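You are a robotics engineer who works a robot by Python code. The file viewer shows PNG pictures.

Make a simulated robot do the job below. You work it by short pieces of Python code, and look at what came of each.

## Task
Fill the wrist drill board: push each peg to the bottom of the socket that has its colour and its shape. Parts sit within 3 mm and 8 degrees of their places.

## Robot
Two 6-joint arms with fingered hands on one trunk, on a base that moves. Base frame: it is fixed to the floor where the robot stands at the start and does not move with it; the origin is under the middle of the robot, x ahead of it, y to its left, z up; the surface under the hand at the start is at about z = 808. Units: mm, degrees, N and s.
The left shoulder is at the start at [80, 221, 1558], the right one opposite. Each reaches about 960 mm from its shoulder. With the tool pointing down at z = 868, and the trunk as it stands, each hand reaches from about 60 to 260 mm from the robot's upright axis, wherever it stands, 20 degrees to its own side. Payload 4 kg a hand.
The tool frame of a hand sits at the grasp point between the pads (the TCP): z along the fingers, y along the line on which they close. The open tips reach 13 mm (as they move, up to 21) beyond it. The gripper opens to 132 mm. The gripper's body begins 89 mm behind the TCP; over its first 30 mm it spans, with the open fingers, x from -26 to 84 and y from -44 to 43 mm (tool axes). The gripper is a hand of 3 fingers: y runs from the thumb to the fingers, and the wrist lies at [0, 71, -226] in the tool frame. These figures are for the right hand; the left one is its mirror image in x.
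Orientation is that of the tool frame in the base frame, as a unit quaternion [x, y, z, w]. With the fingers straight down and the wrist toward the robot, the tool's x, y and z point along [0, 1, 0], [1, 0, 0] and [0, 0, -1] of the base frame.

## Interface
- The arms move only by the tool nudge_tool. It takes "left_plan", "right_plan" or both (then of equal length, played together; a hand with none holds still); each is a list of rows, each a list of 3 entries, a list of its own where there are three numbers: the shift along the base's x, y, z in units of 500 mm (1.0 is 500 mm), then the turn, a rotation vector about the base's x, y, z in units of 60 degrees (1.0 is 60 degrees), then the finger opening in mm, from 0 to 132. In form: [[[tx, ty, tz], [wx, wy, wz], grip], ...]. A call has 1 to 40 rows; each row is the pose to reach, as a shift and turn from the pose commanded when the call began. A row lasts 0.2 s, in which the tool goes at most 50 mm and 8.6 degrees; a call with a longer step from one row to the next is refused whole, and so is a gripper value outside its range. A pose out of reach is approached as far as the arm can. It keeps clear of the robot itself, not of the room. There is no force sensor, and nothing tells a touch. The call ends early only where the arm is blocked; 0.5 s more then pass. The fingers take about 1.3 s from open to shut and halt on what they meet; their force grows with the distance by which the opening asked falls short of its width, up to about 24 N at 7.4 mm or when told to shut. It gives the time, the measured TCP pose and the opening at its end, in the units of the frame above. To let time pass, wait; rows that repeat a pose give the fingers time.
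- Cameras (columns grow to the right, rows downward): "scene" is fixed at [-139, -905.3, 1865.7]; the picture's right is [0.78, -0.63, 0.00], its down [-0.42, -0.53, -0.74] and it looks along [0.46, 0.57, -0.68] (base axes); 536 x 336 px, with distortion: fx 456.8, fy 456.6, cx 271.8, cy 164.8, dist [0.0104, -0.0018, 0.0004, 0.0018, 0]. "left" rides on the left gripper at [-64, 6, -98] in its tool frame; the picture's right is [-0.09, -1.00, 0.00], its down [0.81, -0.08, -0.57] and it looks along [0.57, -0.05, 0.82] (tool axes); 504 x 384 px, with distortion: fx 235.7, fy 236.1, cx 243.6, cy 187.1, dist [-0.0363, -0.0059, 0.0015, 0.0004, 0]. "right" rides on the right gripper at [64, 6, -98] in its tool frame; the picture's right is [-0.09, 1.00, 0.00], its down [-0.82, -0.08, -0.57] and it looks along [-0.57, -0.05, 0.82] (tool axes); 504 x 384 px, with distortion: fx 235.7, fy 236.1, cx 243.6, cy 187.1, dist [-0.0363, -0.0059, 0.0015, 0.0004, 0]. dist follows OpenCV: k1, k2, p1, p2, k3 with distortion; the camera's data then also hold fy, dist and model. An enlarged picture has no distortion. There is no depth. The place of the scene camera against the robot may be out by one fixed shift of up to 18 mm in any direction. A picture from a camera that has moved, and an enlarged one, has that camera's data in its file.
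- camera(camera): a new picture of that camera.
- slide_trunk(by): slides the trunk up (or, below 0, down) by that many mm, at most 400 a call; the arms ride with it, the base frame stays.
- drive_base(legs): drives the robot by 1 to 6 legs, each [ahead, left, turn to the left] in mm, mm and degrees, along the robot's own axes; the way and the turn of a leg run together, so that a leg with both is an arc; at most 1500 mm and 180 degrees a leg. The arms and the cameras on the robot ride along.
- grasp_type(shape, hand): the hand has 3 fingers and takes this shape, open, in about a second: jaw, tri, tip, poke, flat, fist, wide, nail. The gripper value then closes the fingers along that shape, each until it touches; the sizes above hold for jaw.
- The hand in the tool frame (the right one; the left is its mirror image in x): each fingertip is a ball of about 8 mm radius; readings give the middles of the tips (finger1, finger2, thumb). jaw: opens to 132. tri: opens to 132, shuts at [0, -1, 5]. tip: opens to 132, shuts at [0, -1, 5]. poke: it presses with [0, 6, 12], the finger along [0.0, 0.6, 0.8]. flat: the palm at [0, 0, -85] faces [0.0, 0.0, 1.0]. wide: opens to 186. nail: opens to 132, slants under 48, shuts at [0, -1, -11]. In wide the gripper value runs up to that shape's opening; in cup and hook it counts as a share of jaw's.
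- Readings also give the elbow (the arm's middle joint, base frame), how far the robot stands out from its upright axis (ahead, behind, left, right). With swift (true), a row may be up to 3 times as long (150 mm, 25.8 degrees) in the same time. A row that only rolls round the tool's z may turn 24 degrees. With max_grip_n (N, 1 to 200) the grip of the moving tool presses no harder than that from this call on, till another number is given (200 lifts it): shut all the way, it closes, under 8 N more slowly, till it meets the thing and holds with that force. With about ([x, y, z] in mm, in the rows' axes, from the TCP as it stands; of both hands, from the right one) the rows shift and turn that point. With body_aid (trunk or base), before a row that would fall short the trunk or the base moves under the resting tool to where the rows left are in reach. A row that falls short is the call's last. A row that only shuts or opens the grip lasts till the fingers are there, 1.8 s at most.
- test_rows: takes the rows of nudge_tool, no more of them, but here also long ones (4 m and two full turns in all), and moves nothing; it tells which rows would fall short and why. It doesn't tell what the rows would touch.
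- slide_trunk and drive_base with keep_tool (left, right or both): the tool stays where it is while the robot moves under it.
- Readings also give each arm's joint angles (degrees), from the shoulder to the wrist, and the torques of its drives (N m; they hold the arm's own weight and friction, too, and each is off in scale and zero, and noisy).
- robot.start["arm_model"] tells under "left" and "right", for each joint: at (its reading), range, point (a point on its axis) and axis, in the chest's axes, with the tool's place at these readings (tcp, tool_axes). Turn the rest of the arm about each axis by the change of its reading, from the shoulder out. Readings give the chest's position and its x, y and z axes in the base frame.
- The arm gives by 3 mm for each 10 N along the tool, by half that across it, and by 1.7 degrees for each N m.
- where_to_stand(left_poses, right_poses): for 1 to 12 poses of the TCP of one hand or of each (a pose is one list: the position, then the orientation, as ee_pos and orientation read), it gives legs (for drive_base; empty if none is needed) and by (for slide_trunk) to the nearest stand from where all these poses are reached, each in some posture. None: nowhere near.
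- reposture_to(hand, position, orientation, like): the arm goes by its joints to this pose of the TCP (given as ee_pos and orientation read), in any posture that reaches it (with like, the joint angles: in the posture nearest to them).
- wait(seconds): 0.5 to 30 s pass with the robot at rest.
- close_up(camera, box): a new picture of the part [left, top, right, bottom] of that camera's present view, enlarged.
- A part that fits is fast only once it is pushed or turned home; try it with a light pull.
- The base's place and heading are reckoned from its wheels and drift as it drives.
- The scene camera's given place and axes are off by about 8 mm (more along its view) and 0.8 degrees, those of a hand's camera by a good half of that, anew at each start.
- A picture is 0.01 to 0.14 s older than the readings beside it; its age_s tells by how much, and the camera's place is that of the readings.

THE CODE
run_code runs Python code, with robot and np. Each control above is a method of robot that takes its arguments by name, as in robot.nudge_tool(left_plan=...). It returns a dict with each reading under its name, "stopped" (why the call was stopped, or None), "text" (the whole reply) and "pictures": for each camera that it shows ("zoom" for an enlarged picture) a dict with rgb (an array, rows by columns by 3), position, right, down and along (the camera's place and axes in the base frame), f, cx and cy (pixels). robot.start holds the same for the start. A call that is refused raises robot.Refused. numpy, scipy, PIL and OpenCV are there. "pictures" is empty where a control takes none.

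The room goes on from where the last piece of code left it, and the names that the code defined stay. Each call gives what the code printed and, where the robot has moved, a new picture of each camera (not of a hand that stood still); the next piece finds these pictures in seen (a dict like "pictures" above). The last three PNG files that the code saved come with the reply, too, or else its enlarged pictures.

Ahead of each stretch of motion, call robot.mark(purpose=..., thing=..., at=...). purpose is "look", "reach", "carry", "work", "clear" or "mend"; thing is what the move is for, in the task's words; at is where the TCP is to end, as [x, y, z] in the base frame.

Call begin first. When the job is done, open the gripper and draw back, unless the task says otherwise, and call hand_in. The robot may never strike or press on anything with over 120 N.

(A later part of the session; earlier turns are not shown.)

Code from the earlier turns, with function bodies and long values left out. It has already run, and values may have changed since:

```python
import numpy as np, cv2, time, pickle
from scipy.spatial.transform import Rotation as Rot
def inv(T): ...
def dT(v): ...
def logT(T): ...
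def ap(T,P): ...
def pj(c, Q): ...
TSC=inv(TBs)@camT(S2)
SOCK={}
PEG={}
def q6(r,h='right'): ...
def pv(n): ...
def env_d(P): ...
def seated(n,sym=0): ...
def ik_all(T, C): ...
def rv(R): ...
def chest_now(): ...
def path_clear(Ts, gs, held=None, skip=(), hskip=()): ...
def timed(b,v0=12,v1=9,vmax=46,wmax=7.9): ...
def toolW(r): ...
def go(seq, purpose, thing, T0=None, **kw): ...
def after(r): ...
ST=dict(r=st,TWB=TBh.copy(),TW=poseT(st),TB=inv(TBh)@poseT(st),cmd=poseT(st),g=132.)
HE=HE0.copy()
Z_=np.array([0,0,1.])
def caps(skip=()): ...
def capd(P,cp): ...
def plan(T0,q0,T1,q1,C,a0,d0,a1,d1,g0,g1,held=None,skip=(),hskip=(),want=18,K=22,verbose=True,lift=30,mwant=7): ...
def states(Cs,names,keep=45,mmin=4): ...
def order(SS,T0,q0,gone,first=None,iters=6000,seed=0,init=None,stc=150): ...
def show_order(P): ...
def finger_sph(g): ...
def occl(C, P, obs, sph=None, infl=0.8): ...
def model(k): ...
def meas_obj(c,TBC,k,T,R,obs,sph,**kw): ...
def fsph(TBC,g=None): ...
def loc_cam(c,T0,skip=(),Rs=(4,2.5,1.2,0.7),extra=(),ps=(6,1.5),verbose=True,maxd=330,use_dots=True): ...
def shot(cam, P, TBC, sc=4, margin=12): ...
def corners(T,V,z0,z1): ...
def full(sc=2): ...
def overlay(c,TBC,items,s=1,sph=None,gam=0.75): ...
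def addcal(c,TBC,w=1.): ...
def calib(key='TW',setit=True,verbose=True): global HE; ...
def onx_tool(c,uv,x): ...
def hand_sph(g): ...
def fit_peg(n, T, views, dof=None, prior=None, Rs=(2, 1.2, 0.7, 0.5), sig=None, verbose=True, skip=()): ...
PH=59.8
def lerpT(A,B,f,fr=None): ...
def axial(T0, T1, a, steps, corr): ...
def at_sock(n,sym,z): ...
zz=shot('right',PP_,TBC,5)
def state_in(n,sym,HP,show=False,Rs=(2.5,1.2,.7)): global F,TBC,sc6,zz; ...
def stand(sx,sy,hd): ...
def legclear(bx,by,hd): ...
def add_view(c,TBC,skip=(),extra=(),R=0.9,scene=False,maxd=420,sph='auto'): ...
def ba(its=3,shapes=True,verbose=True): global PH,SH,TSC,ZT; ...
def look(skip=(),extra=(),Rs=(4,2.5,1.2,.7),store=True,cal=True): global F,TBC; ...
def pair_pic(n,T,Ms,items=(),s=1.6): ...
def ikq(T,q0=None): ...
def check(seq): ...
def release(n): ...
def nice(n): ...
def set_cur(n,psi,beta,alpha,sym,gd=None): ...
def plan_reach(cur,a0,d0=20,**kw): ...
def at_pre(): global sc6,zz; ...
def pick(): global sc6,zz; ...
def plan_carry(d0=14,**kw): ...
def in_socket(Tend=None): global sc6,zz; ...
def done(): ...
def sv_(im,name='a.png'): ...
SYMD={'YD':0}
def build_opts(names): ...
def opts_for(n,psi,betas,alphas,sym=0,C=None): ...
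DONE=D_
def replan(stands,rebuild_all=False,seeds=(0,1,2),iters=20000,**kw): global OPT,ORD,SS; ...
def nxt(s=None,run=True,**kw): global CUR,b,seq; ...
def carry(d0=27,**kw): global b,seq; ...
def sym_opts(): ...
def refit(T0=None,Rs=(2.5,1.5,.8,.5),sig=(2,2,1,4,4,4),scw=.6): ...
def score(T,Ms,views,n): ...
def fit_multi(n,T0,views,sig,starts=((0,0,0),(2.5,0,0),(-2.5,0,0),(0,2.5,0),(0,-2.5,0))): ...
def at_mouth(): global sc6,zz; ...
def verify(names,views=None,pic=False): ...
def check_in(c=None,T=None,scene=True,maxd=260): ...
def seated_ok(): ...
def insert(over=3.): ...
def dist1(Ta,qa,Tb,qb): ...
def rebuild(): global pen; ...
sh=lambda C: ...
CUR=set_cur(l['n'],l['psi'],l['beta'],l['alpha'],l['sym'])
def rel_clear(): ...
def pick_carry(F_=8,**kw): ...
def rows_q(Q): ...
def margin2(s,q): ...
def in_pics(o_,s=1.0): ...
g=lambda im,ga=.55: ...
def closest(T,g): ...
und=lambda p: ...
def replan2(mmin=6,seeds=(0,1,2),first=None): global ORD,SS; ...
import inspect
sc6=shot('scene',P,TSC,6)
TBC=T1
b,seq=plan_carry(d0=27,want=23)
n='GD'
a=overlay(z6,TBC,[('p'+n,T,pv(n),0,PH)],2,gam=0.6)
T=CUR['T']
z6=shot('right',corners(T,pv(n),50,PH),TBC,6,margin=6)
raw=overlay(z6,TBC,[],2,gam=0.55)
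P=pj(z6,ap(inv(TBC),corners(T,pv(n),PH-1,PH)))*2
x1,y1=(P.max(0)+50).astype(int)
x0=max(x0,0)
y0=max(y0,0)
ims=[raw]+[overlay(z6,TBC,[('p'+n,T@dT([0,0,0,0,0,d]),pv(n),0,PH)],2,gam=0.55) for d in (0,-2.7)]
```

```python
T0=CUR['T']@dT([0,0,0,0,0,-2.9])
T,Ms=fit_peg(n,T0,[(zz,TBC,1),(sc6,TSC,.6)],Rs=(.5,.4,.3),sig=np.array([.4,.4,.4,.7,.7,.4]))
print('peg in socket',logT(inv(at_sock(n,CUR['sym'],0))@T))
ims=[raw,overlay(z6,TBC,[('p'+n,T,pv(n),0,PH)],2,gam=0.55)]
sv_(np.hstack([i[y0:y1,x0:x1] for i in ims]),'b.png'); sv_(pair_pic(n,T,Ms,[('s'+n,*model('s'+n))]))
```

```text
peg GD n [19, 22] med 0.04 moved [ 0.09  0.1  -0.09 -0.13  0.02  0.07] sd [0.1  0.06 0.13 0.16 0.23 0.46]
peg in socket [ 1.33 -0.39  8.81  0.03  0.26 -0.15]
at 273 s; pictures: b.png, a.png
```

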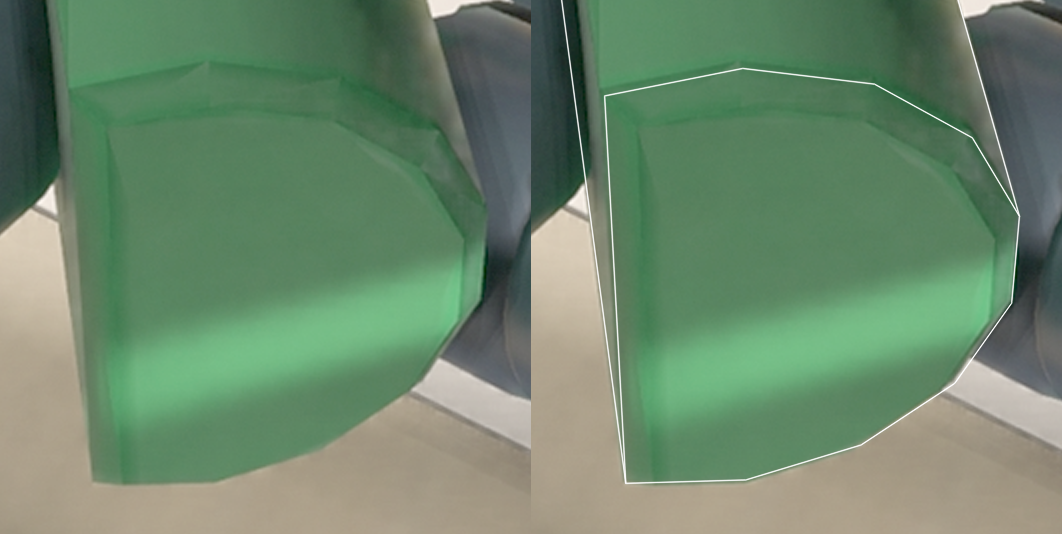

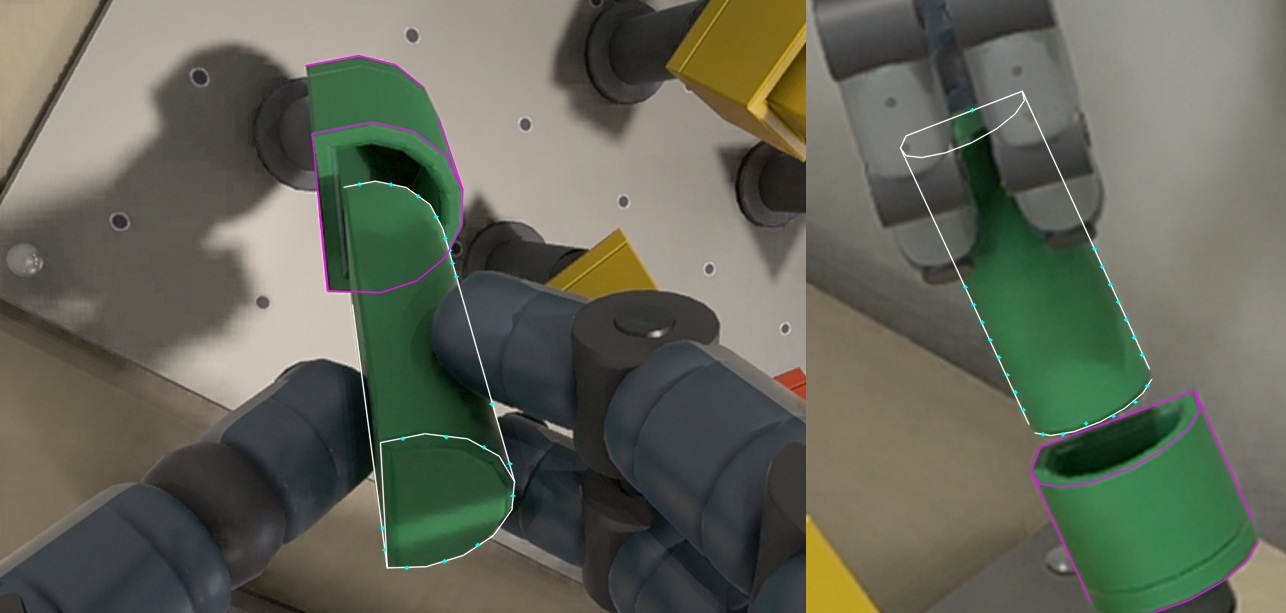

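```python
CUR['T']=T@dT([0,0,0,0,0,.4]); CUR['HP']=inv(ST['TB'])@CUR['T']
sv_(insert())
```

```text
t 275.2 lag(tool) [-1.44  0.15 -3.97 -0.42  0.33 -0.03] open 8.3 q [ 20.8  28.3  50.2  -4.7 -57.6 143.5] chest z 1557.4
dtq [ 0.95  1.19  0.16 -0.78 -0.4   0.23 -0.25] give [ 1.04  0.64 -4.24]
loc: dots 7 objs 11 n 226 med 0.12 in 0.89 d(tool) [ 0.54  0.19  0.89  0.12 -0.24 -0.07]
tool vs target [ 0.32  0.36 -2.92 -0.19  0.06  0.27]
peg GD n [16, 5] med 0.06 moved [-0.05 -0.4   0.81 -0.05 -1.67  0.61] sd [0.24 0.41 0.27 0.88 0.55 0.87]
PEG IN SOCKET [ -0.04  -0.37 -22.34   0.17  -1.56   0.38]
at 275 s; pictures: scene, right, a.png
```

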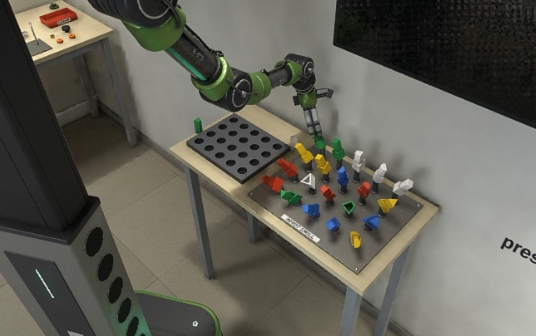

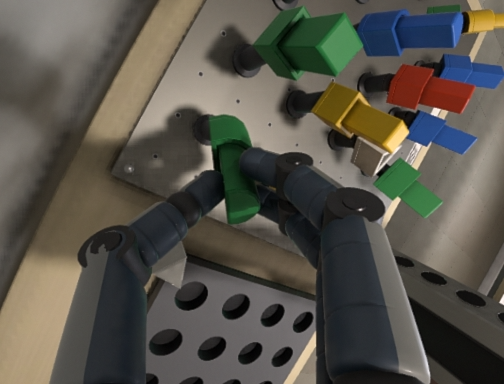

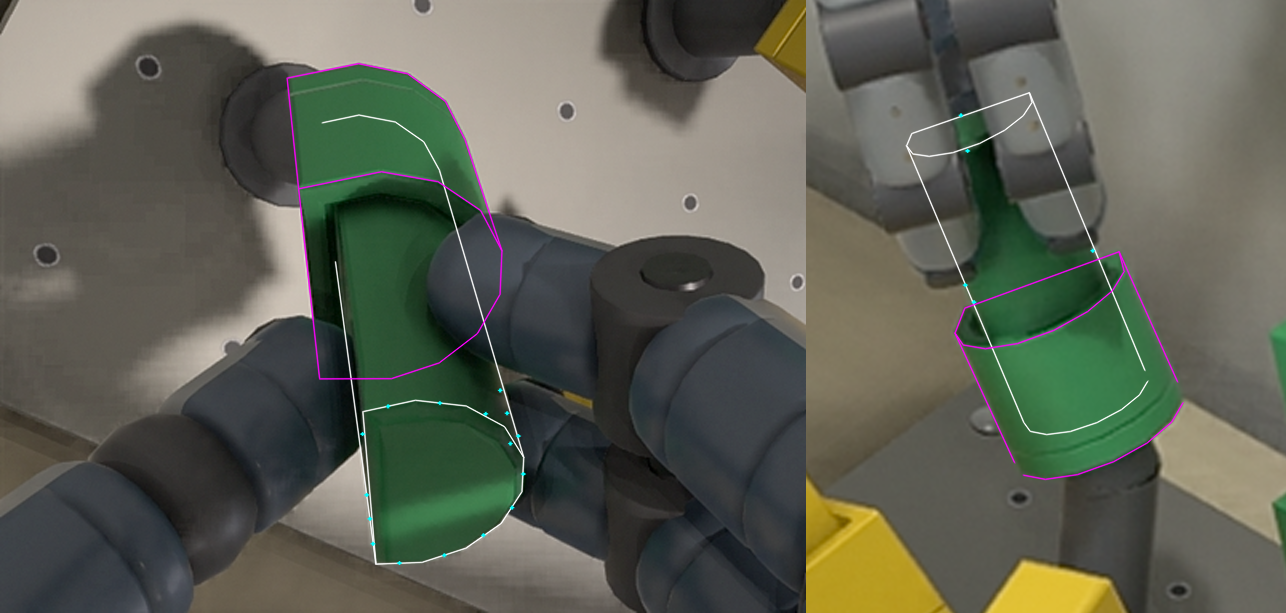

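```python
assert rel_clear(); done()
im=nxt(want=20)
if im is not None: sv_(im)
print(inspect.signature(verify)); print(verify(['GD']))
```

```text
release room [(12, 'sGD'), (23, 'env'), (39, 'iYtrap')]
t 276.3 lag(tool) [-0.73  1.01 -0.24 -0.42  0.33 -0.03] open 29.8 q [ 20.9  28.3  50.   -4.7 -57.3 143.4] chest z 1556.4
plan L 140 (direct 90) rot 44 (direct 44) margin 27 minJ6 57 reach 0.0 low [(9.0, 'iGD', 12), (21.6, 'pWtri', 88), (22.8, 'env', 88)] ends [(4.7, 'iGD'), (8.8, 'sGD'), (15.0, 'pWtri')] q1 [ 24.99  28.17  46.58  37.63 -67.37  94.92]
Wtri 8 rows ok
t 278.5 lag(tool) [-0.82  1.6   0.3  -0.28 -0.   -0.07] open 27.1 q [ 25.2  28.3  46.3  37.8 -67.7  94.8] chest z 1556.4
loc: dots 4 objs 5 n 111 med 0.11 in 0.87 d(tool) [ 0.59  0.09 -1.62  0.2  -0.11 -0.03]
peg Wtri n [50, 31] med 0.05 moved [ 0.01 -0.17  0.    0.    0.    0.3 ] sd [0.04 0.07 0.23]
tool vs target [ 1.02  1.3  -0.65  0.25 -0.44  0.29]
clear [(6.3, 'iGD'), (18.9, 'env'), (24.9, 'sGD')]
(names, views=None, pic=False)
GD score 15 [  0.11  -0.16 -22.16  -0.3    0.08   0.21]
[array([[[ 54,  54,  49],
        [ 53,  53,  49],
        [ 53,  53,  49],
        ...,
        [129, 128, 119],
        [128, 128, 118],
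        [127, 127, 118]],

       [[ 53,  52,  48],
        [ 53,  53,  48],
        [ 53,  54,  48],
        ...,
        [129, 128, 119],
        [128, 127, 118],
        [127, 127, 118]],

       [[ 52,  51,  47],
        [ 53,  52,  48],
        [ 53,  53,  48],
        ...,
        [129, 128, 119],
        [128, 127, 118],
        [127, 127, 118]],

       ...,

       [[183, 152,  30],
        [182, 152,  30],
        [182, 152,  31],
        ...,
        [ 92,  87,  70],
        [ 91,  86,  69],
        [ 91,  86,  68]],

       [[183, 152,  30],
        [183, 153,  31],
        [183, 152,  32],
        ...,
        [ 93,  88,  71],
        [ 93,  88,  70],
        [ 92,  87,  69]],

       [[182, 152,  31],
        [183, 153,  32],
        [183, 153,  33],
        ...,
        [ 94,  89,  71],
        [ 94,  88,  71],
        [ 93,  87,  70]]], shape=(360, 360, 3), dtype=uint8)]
at 279 s; pictures: scene, right, a.png
```

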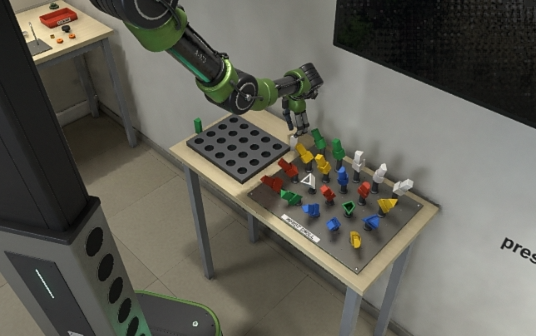

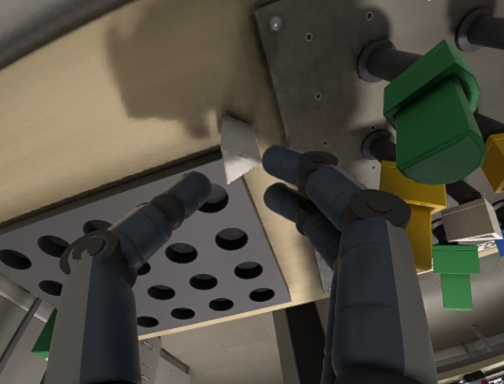

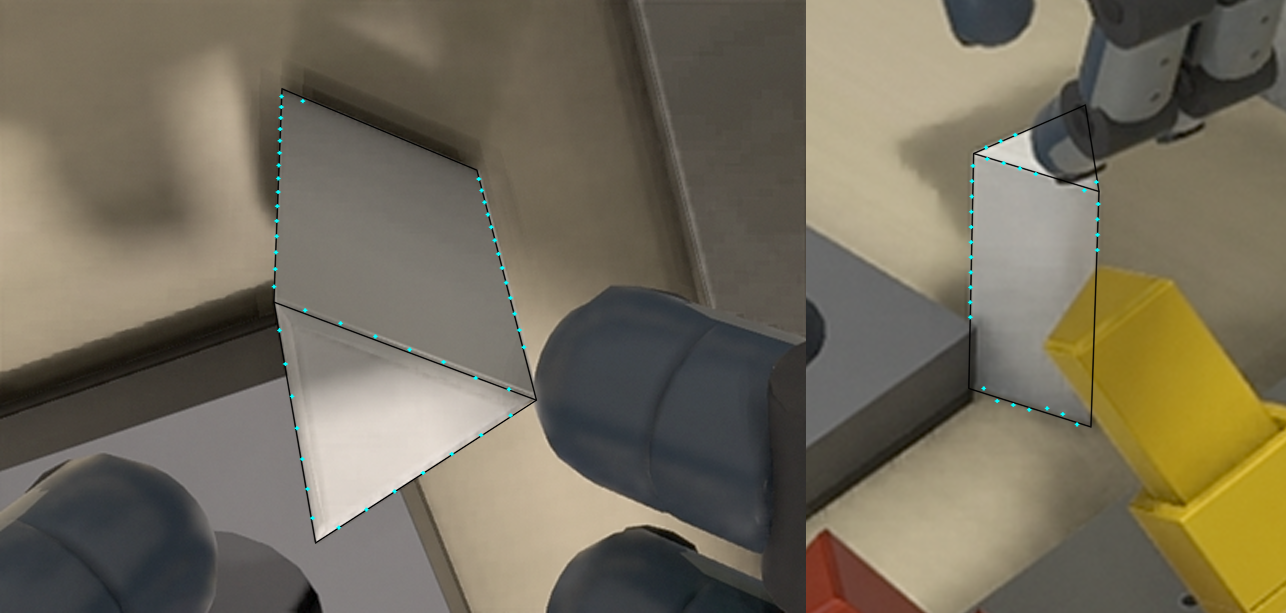

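```python
o_=check_in(maxd=200)
try:
    im=in_pics(o_); print(type(im))
    if isinstance(im,np.ndarray): sv_(im,'b.png')
except Exception as e: print('err',e)
Tg=PEG['Wtri']@CUR['G']; S=hand_sph(CUR['o']); P=ap(Tg,S[:,:3]); Q=ap(inv(DONE['GD']),P)
d=np.hypot(np.maximum(np.hypot(Q[:,0],Q[:,1])-12.5,0),np.maximum(Q[:,2]-PH,0))-S[:,3]
for i in np.argsort(d)[:4]: print(S[i],d[i])
```

```text
in: GD score 33 [  0.37  -0.13 -23.01   0.85  -0.12  -1.83]
<class 'numpy.ndarray'>
[ 12.    48.87 -44.02  13.  ] 11.882142728631699
[ 12.3   44.4  -55.02  12.  ] 12.30674494074875
[ 12.6   39.93 -66.01  12.  ] 16.619640585436613
[ 12.    44.61 -33.02  11.  ] 22.092314832429338
at 279 s; pictures: b.png
```

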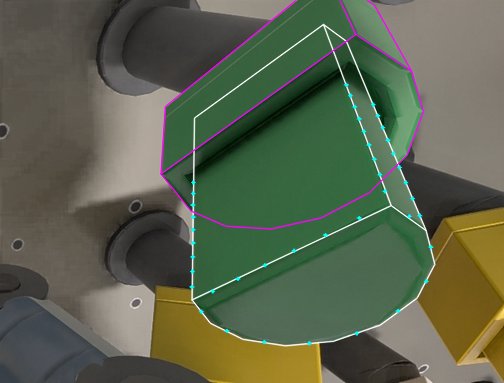

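```python
sv_(pick(10)); sym_opts()
```

```text
t 282.1 lag(tool) [-2.51 -0.06 -0.35 -0.36 -0.06 -0.34] open 3.2 q [ 24.8  33.1  31.4  40.6 -59.6  87.5] chest z 1556.4
[[11.7, 10.1, 5.8], [-12.0, 9.6, 5.9], [0.3, -10.7, 4.5]] w 10.2
loc: dots 4 objs 3 n 35 med 0.04 in 0.91 d(tool) [ 0.91  1.22  0.12  0.17 -0.06  0.09]
tool vs target [-1.27 -0.48  0.83 -0.03 -0.04 -0.15]
peg Wtri n [40, 26] med 0.04 moved [-0.75 -0.9   0.46  0.51  1.34 -0.19] sd [0.07 0.09 0.12 0.16 0.12 0.35]
in hand [-0.19  0.84 -1.32  1.44 -0.2   0.32]
0 [ 9. 12.] [ 41. -20. 102.  35. -49.  76.] (11, 'sRtrap')
120 [15. 19.] [ 29. -12.  99. -18. -92.  -0.] (2, 'iGtri')
240 [ 9. 12.] [ 23. -19.  98. -69. -49. -79.] (13, 'sWtri')
at 282 s; pictures: scene, right, a.png
```

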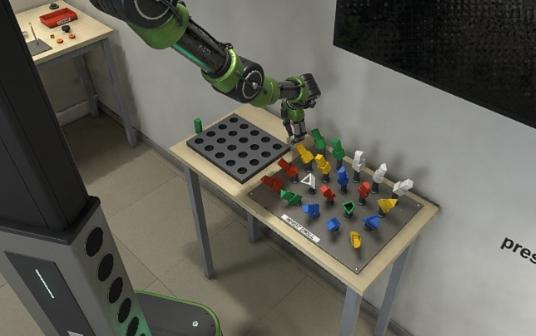

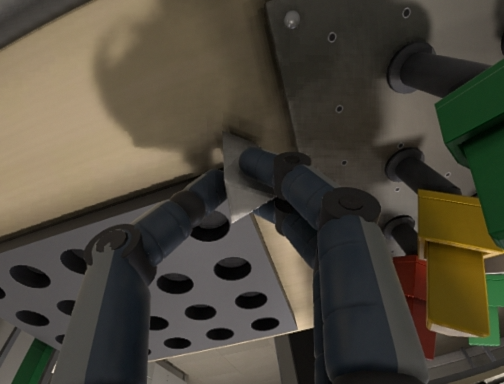

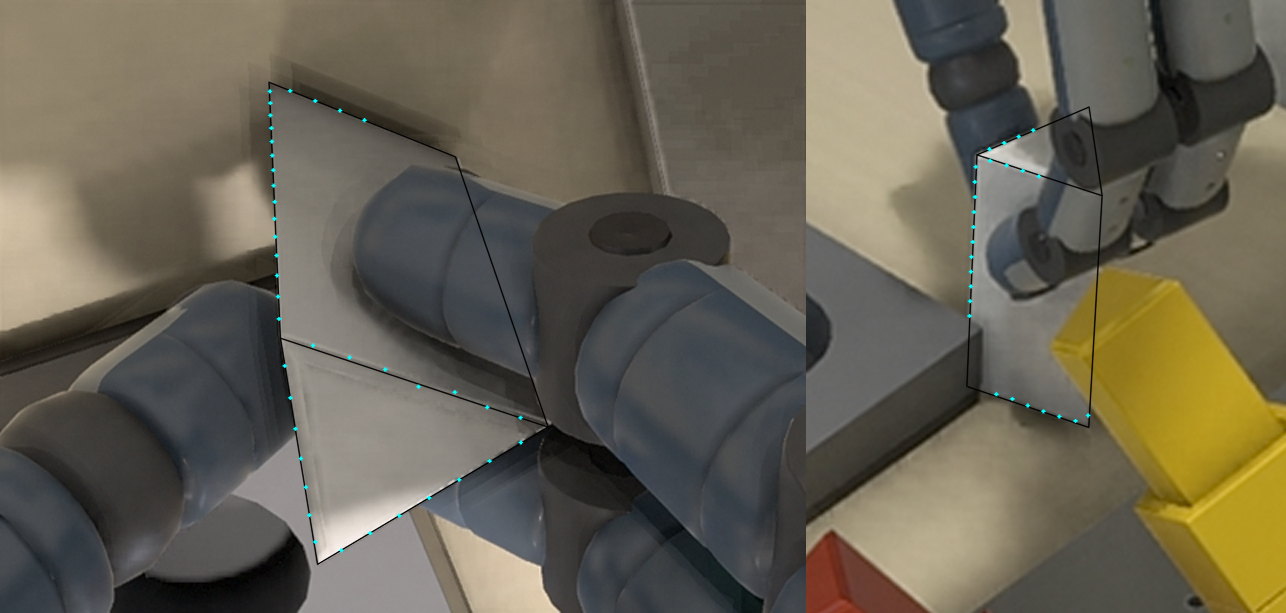

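```python
b,seq=plan_carry(d0=35,want=24)
low=[l for l in b['low'] if l[2]>14]
if (not low or low[0][0]>13) and check(seq):
    go(seq,'carry',nice(CUR['n'])); sv_(at_mouth())
else: print('NOT RUN')
```

```text
margins 9 12
plan L 328 (direct 237) rot 83 (direct 36) margin 8 minJ6 49 reach 0.0 low [(18.0, 'hiRtrap', 54), (18.3, 'hsWtri', 88), (20.5, 'henv', 12)] ends [(-1.5, 'henv'), (9.0, 'hsWtri'), (9.5, 'iGD')] q1 [ 40.65 -19.67 101.99  34.71 -48.52  75.97]
t 286.3 lag(tool) [-2.23  0.42  1.55 -0.2   0.02 -0.27] open 3.4 q [ 40.5 -19.2 101.3  34.7 -48.2  75.9] chest z 1556.9
loc: dots 21 objs 22 n 393 med 0.09 in 0.89 d(tool) [ 2.41  0.41 -0.97  0.03 -0.05  0.03]
peg Wtri n [45, 30] med 0.03 moved [ 0.  0.  0. -0. -0.  0.] sd [0.1  0.08 0.19 0.21 0.11 0.22]
scores [41, 40, 39, 39, 30, 29] moved [ 0.32 -0.15  0.04  0.    1.18  0.1 ]
peg in socket [-0.57  1.17  7.61  0.14  1.08  0.12]
at 286 s; pictures: scene, right, a.png
```

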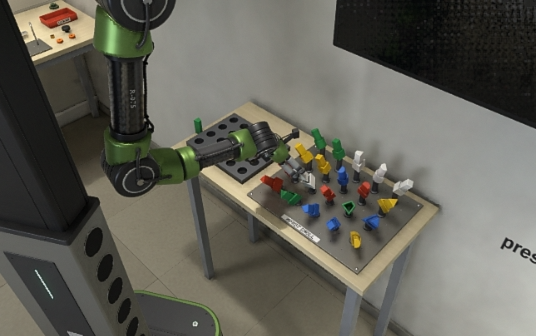

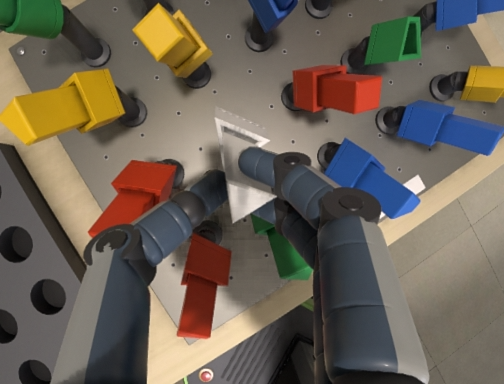

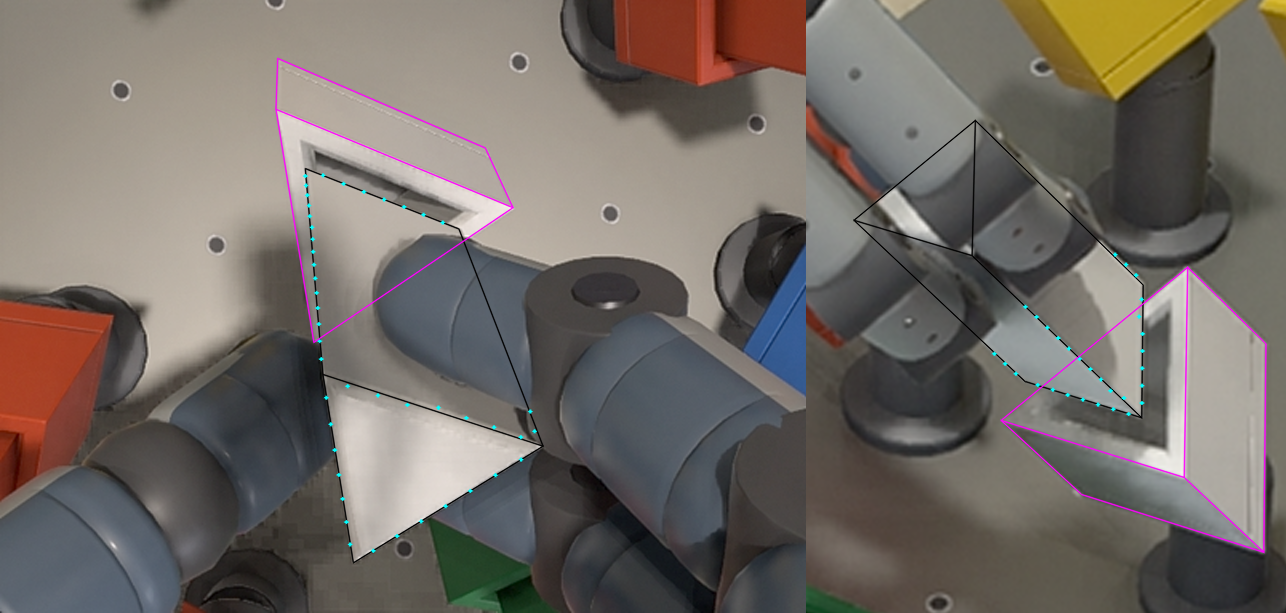

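```python
sv_(insert())
o_=check_in(maxd=260)
```

```text
t 288.1 lag(tool) [-0.28  0.   -0.73 -0.09 -0.02 -0.42] open 3.9 q [ 40.7 -15.8  94.1  35.8 -44.7  73.3] chest z 1556.9
dtq [ 0.81  0.88  0.06 -0.6   0.02  0.05 -0.01] give [ 1.95 -0.42 -2.28]
loc: dots 17 objs 18 n 297 med 0.09 in 0.90 d(tool) [ 0.53  0.67 -1.16  0.04 -0.1   0.03]
tool vs target [ 0.15 -0.16 -2.47  0.1  -0.11 -0.16]
peg Wtri n [32, 5] med 0.03 moved [ 0.13 -0.08  0.91 -1.29  0.42 -0.14] sd [0.16 0.23 0.36 0.53 0.36 0.34]
PEG IN SOCKET [ -0.54  -0.48 -22.64  -1.35   0.57   0.01]
  in: Btrap score 27 [  0.58   1.86 -22.34   1.65  -0.33  -0.49]
  in: Rtri score 26 [  0.4   -0.42 -22.91   0.01   0.1   -0.89]
  in: Rsq score 33 [ -0.1   -0.51 -22.89  -0.29   0.74  -0.52]
  in: Ysq score 38 [ -0.49   0.02 -22.9    0.32   0.07  -0.2 ]
  in: Gtri score 26 [  0.57  -0.42 -22.18  -0.19   0.35   1.28]
at 288 s; pictures: scene, right, a.png
```

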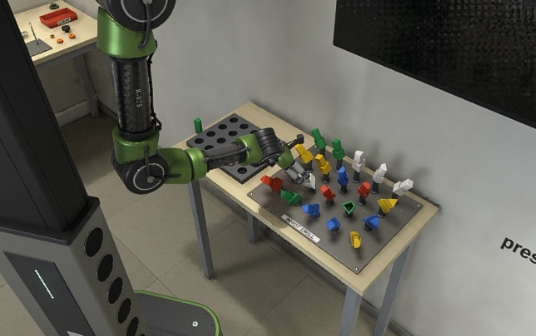

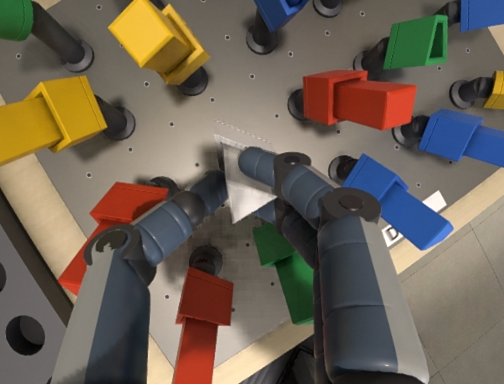

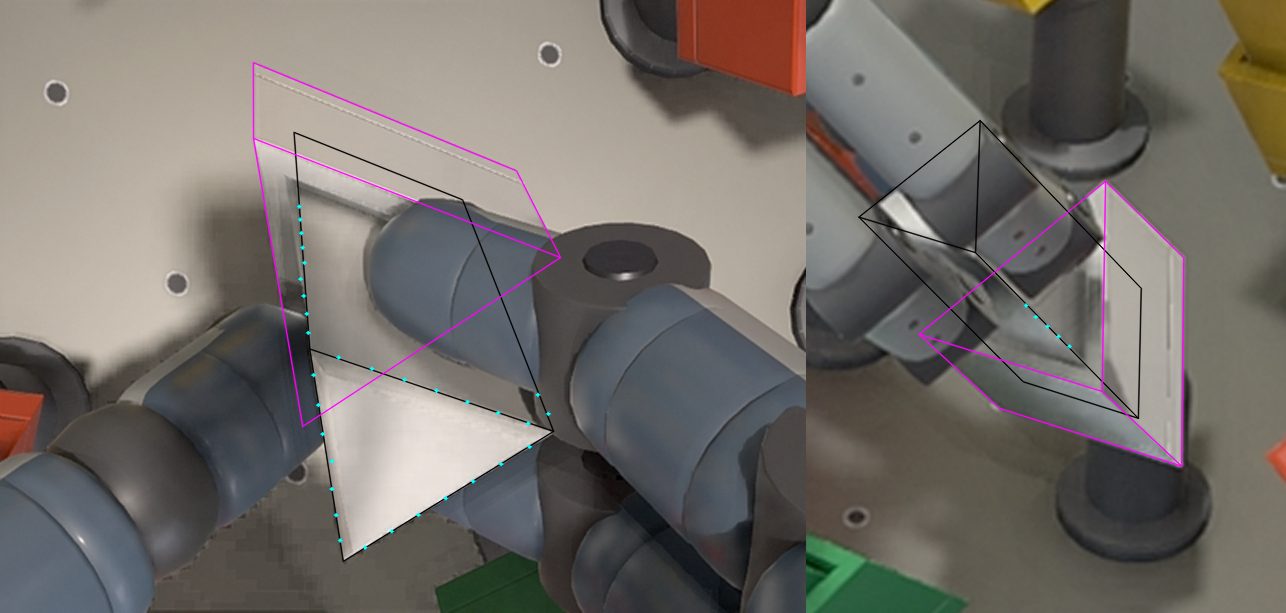

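```python
assert rel_clear(); done()
im=nxt(want=22)
if im is not None: sv_(im)
```

```text
release room [(11, 'sRtrap'), (12, 'iRtrap'), (15, 'sWtri')]
t 289.5 lag(tool) [-0.15  1.17 -0.1  -0.09 -0.02 -0.42] open 32.6 q [ 40.8 -15.7  93.8  36.  -44.7  73.1] chest z 1556.9
plan L 525 (direct 483) rot 44 (direct 43) margin 7 minJ6 45 reach 0.0 low [(20.0, 'iRtrap', 17), (21.3, 'iWtri', 12), (27.0, 'pGtrap', 88)] ends [(4.9, 'iWtri'), (10.5, 'sRtrap'), (11.9, 'iRtrap')] q1 [-14.21  25.05  51.52  32.2  -54.95 118.74]
Gtrap 15 rows ok
t 293.9 lag(tool) [-0.72  1.84 -1.72 -0.17 -0.06  0.02] open 27.1 q [-14.2  24.3  53.   31.8 -55.4 119.4] chest z 1556.8
loc: dots 0 objs 1 n 35 med 0.05 in 0.97 d(tool) [-0.3  -0.09 -0.47  0.22 -0.16  0.64]
peg Gtrap n [54, 50] med 0.04 moved [ 0.06  0.09  0.    0.   -0.    0.31] sd [0.05 0.04 0.29]
tool vs target [-0.32  0.7  -2.03  0.17 -0.18  1.57]
clear [(18.1, 'env')]
at 294 s; pictures: scene, right, a.png
```

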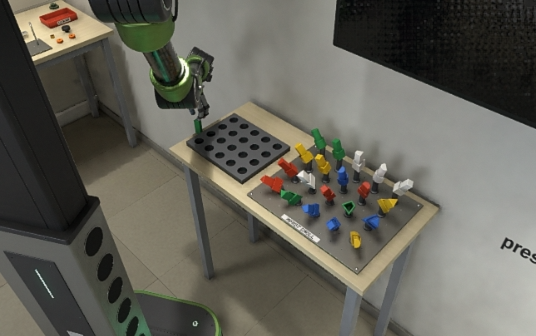

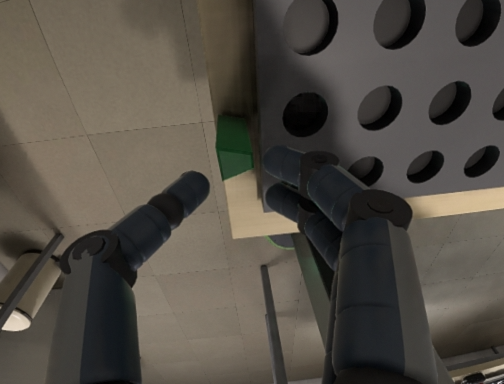

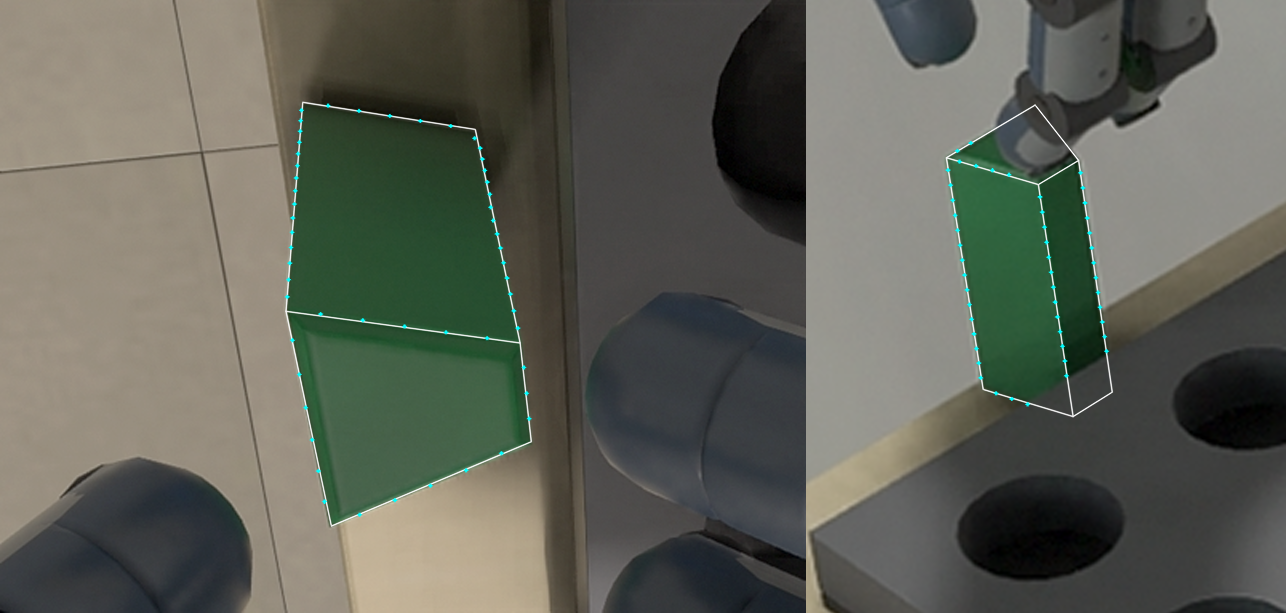

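```python
sv_(pick(10)); sym_opts()
```

```text
t 296.4 lag(tool) [-1.9   1.17 -0.94 -0.11 -0.19 -0.14] open 12.0 q [-14.3  29.   38.8  36.4 -48.3 111.2] chest z 1556.8
[[12.3, 14.9, 5.4], [-11.3, 8.8, 6.3], [-0.2, -18.9, 5.0]] w 17.3
loc: dots 0 objs 0 n 6 med 0.00 in 1.00 d(tool) [ 0. -0.  0. -0.  0.  0.]
tool vs target [-0.77 -0.53  1.16 -0.19 -0.01 -0.97]
peg Gtrap n [45, 37] med 0.07 moved [-0.35 -2.25 -0.24  0.35 -0.49  1.15] sd [0.1  0.08 0.16 0.13 0.2  0.56]
in hand [ 0.9  -1.85 -1.09 -0.16 -0.39 -0.21]
0 [ 9. 15.] [  77.   12.   72.   12. -106.  -37.] (7, 'iBsq')
at 296 s; pictures: scene, right, a.png
```

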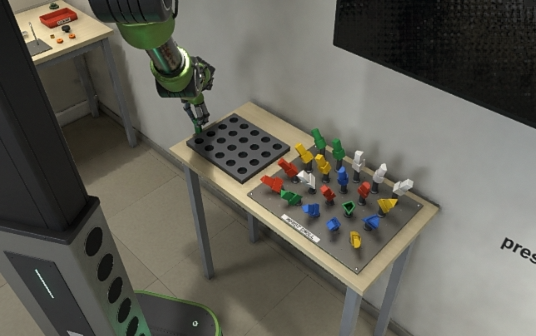

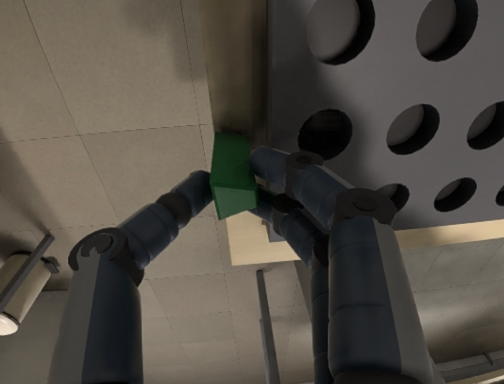

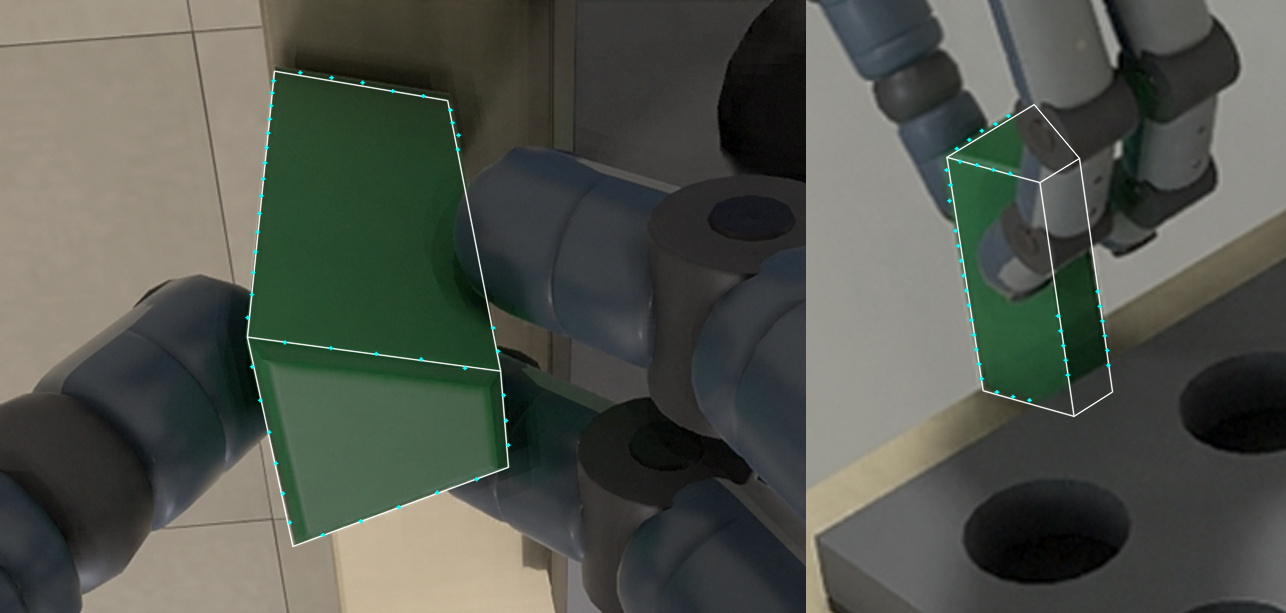

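```python
b,seq=plan_carry(d0=30,want=26)
low=[l for l in b['low'] if l[2]>14]
if (not low or low[0][0]>14) and check(seq):
    go(seq,'carry',nice(CUR['n'])); sv_(at_mouth())
else: print('NOT RUN')
```

```text
margins 9 15
plan L 745 (direct 671) rot 83 (direct 78) margin 7 minJ6 48 reach 0.0 low [(22.1, 'hiRtri', 55), (24.3, 'hiBtrap', 75), (27.9, 'hsGtrap', 88)] ends [(-1.7, 'henv'), (9.0, 'hsGtrap'), (18.7, 'env')] q1 [  76.81   12.43   71.77   12.27 -106.02  -37.36]
t 301.7 lag(tool) [-2.02  0.27 -1.13 -0.21 -0.21 -0.26] open 12.4 q [  76.5   12.5   71.8   12.2 -105.8  -37.3] chest z 1556.7
loc: dots 15 objs 19 n 369 med 0.11 in 0.86 d(tool) [ 0.89  0.42  0.33  0.09  0.01 -0.03]
peg Gtrap n [43, 0] med 0.02 moved [-0.07  0.01  0.11  0.   -0.08 -0.01] sd [0.18 0.06 0.31 0.11 0.2  0.35]
scores [35, 35, 30, 21, 21, 19] moved [-0.61  1.63  0.64 -1.1  -1.54  0.93]
peg in socket [ 0.84  2.13  8.46 -1.08 -1.56  1.09]
at 302 s; pictures: scene, right, a.png
```

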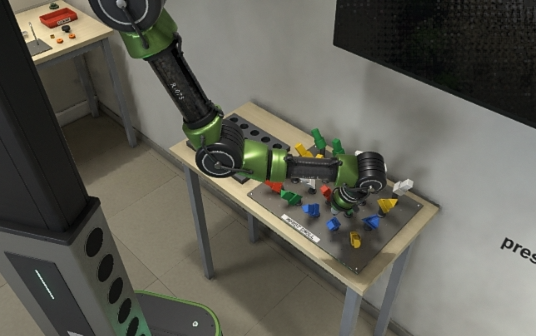

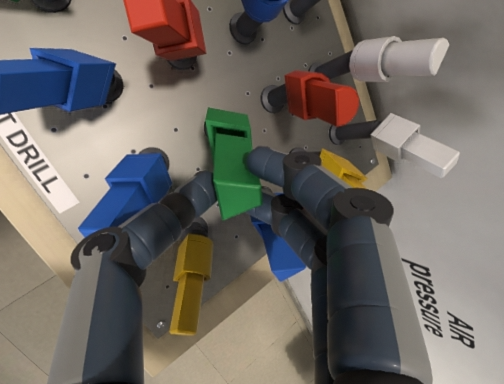

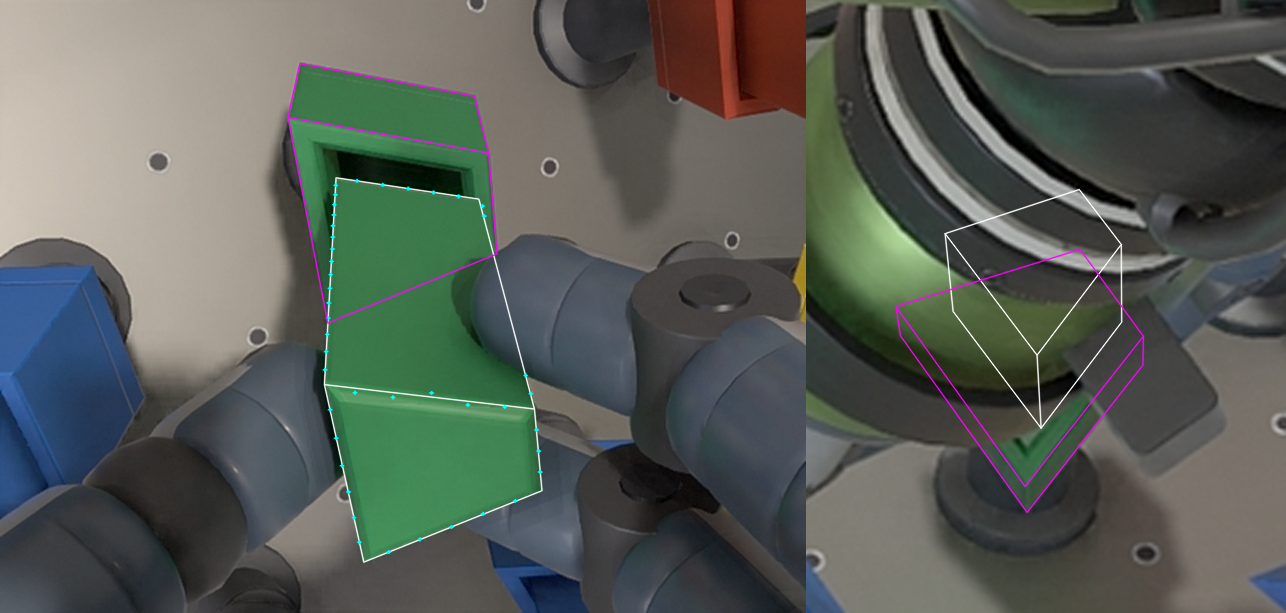

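```python
n='Gtrap'; HP=CUR['HP']; Ts=np.array([at_sock(n,0,z)@inv(HP) for z in (5,0,-10,-23,-26)])
cl=path_clear(Ts,np.full(5,12.),None,('p'+n,)); mn=sorted((round(float(d.min()),1),k) for k,d in cl.items())[:4]; print(mn)
if mn[0][0]>3 and check([(T,0) for T in Ts]): sv_(insert())
```

```text
[(6.2, 'iBsq'), (8.0, 'sGtrap'), (12.3, 'sBsq'), (32.7, 'sBtri')]
t 303.7 lag(tool) [-0.29 -0.07 -2.88 -0.34 -0.45  0.03] open 13.0 q [ 75.4  14.6  63.3  14.5 -99.6 -36.9] chest z 1558.5
dtq [-1.83 -1.62  0.14 -1.9   0.21 -0.12  0.02] give [ 1.72 -0.35 -1.74]
loc: dots 14 objs 18 n 323 med 0.09 in 0.88 d(tool) [-0.83  0.41 -0.47  0.14  0.07 -0.05]
tool vs target [ 0.06 -0.34 -2.51 -0.06 -0.22  0.27]
peg Gtrap n [30, 0] med 0.04 moved [-0.38  0.4   0.9   0.23  1.69  0.16] sd [0.64 0.19 0.39 0.36 1.29 0.49]
PEG IN SOCKET [ -1.07   0.02 -22.62   0.28   1.49  -0.13]
at 304 s; pictures: scene, right, a.png
```

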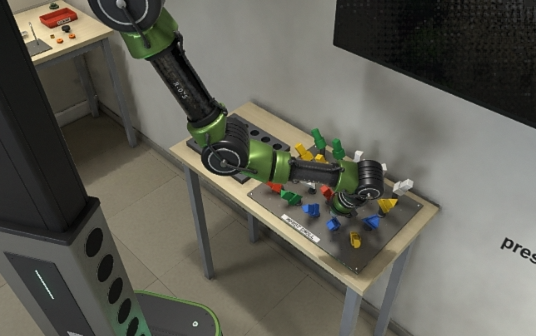

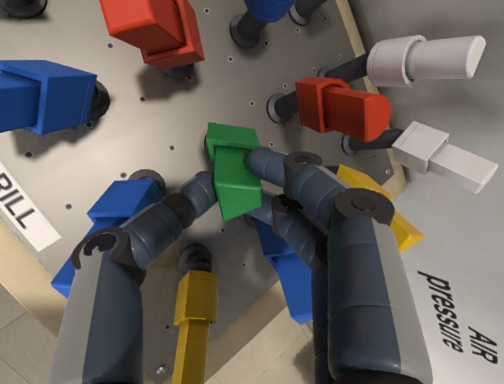

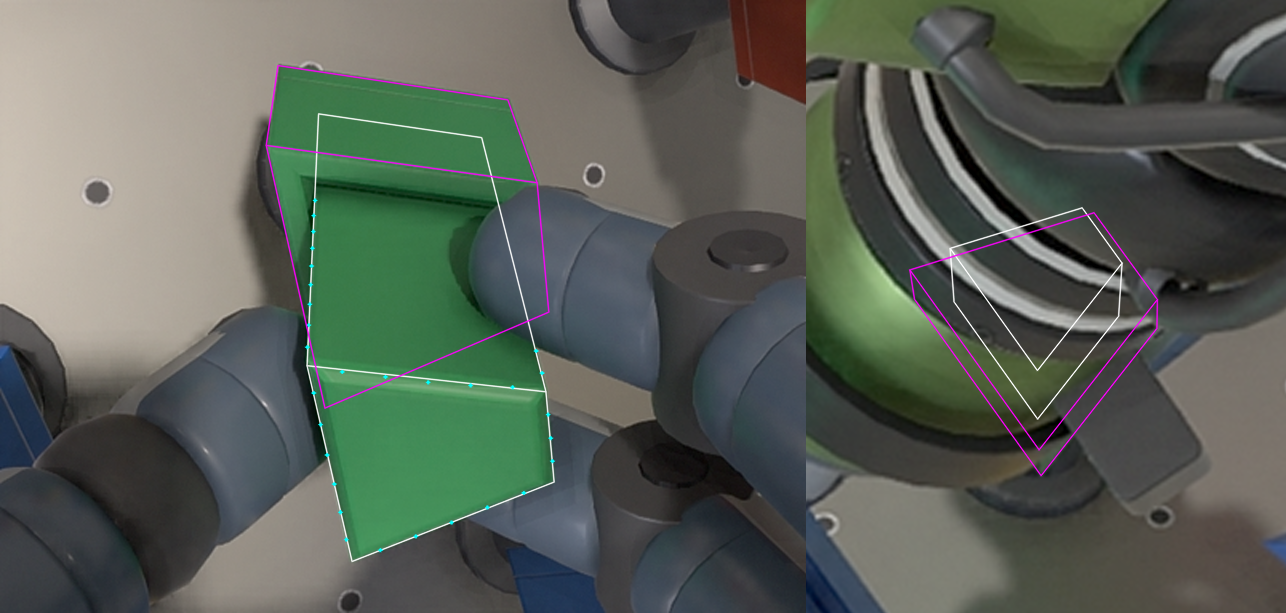

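```python
print(rel_clear())
o_=check_in(maxd=260)
C=chest_now(); T0=ST['TB']; rng=np.random.default_rng(0); N=6000
Ts=np.tile(T0,(N,1,1)); Ts[:,:3,3]=rng.uniform([-120,-120,235],[60,260,330],(N,3))
Ts[:,:3,:3]=Rot.from_rotvec(np.radians(rng.normal(0,22,(N,3)))).as_matrix()@T0[:3,:3]
qq,mm=ik_all(Ts,C); ok=np.where(mm[:,0]>9)[0]; print(len(ok))
tops=np.array([ap(at_sock(k,0,-23),[0,0,55]) for k in SOCK]); names=list(SOCK)
S=hand_sph(60.); res=[]
cam=dict(f=235.7,cx=243.6,cy=187.1)
for i in ok:
    Tc=Ts[i]@HE; Q=ap(inv(Tc),tops); u=pj(cam,Q); ins=(Q[:,2]>0)&(u[:,0]>15)&(u[:,0]<489)&(u[:,1]>15)&(u[:,1]<369)
    Sw=ap(Ts[i],S[:,:3]); Sf=Sw[S[:,2]>-70]; rf=S[S[:,2]>-70,3]
    d=tops-Tc[:3,3]; d/=np.linalg.norm(d,axis=1)[:,None]; w=Sf-Tc[:3,3]; t=d@w.T; dist=np.sqrt(np.maximum((w**2).sum(1)[None]-t**2,0))
    vis=ins&~((dist<rf[None])&(t>0)).any(1)
    env=(env_d(Sw)-S[:,3]).min()
    rot=np.degrees(np.linalg.norm(rv(Ts[i][:3,:3]@T0[:3,:3].T))); L=np.linalg.norm(Ts[i][:3,3]-T0[:3,3])
    if env>50 and abs(qq[i,0,4])>35: res.append((L+3*rot-25*vis.sum(),i,vis.sum(),L,rot,env,mm[i,0]))
res.sort()
for x in res[:8]: print(np.round(x),Ts[x[1]][:3,3],np.round(qq[x[1],0]))
```

```text
release room [(5, 'iBsq'), (8, 'sBsq'), (13, 'sGtrap')]
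True
  in: YD score 25 [  2.81   1.24 -27.95   2.18  -0.15  -0.55]
  in: RD score 32 [  0.    -0.64 -22.1    0.58   0.45   1.1 ]
  in: Rsq score 28 [  0.68  -0.15 -23.69   0.23  -0.22  -1.32]
  in: WD score 25 [  0.25  -0.   -22.12  -0.1   -0.44  -0.46]
  in: Wsq score 31 [  1.01   0.45 -22.05   1.4   -1.11   0.55]
  in: Btri score 18 [ -0.26   0.24 -22.98   0.78  -0.89  -0.48]
955
[-147. 4421.   18.  250.   18.  204.   10.] [-90.96  92.   242.96] [  56.  -20.  124.   23. -101.  -12.]
[-115. 3539.   16.  233.   17.  201.   10.] [-59.77  64.22 250.25] [  61.  -13.  119.   28. -105.  -11.]
[-101.  650.   18.  281.   23.  206.   10.] [-79.02 131.99 245.02] [  34.  -17.  126.    6. -105.   11.]
[ -99. 2254.   19.  321.   18.  149.   11.] [-15.06 159.93 271.17] [  34.   -8.  122.   18. -104.   22.]
[ -95. 5828.   18.  307.   16.  176.   11.] [-35.66 160.76 250.46] [  36.  -12.  121.   16. -104.    8.]
[-87. 451.  16. 241.  24. 184.  15.] [-39.38  79.05 246.9 ] [ 47. -13. 121.  18. -99.  12.]
[ -78. 3791.   13.  169.   26.  199.   12.] [-54.25 -35.34 236.83] [  76.   -6.  107.   35. -103.  -20.]
[ -68. 4976.   16.  232.   33.  224.   11.] [-111.32   38.56  261.18] [ 67. -24. 128.  31. -97.   3.]
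at 304 s; pictures: 955_zoom.png, 956_zoom.png, 957_zoom.png
```

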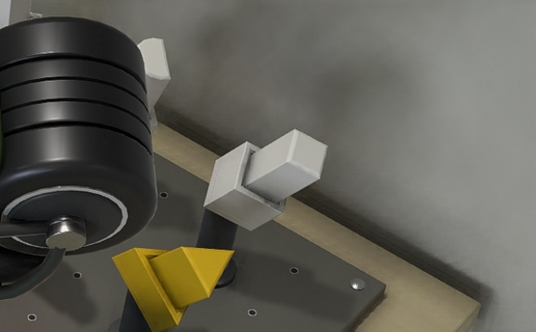

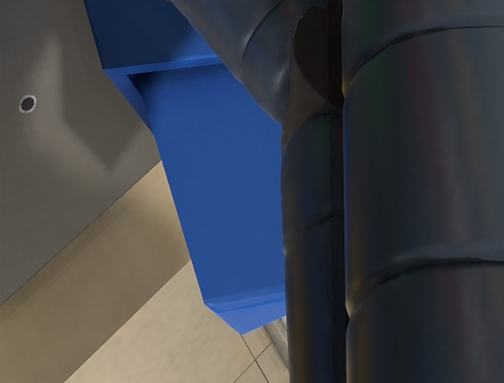

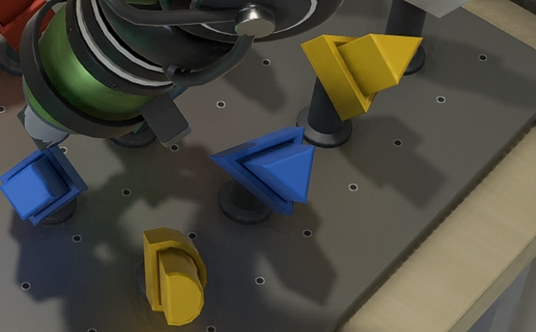

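```python
n='Gtrap'; SYMD[n]=CUR['sym']; DONE[n]=seated(n,CUR['sym'])
T1=Ts[res[0][1]].copy(); q1,m=ikq(T1)
b=plan(ST['TB'],q6(ST['r']),T1,q1,chest_now(),SOCK[n][:3,2],32,Z_,0,31,70,want=25,lift=5); seq=timed(b)
if b['low'][0][0]>10 and check(seq):
    go([(ST['TB'],31)],'clear',nice(n))
    b=plan(ST['TB'],q6(ST['r']),T1,q1,chest_now(),SOCK[n][:3,2],32,Z_,0,31,70,want=25,lift=5); seq=timed(b)
    go(seq,'clear',nice(n))
else: print('NOT RUN')
```

```text
plan L 272 (direct 250) rot 18 (direct 18) margin 7 minJ6 100 reach 0.0 low [(15.7, 'iGtrap', 12), (25.4, 'iBsq', 12), (35.3, 'sBsq', 12)] ends [(4.2, 'iGtrap'), (4.9, 'iBsq'), (8.5, 'sBsq')] q1 [  56.45  -19.68  124.11   22.52 -101.26  -12.02]
t 304.8 lag(tool) [-1.33 -0.4  -0.55 -0.25 -0.38  0.07] open 32.1 q [ 75.3  14.6  63.   14.6 -99.4 -36.8] chest z 1557.4
plan L 273 (direct 251) rot 18 (direct 18) margin 7 minJ6 99 reach 0.0 low [(13.8, 'iGtrap', 12), (23.8, 'iBsq', 12), (33.3, 'sBsq', 12)] ends [(3.8, 'iGtrap'), (3.9, 'iBsq'), (7.3, 'sBsq')] q1 [  56.52  -19.71  124.37   22.6  -101.62  -11.97]
t 308.0 lag(tool) [-0.48  1.16 -2.24 -0.09 -0.06 -0.05] open 70.1 q [  56.9  -19.3  124.2   22.8 -102.1  -12.4] chest z 1557.1
at 308 s; pictures: scene, right
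```

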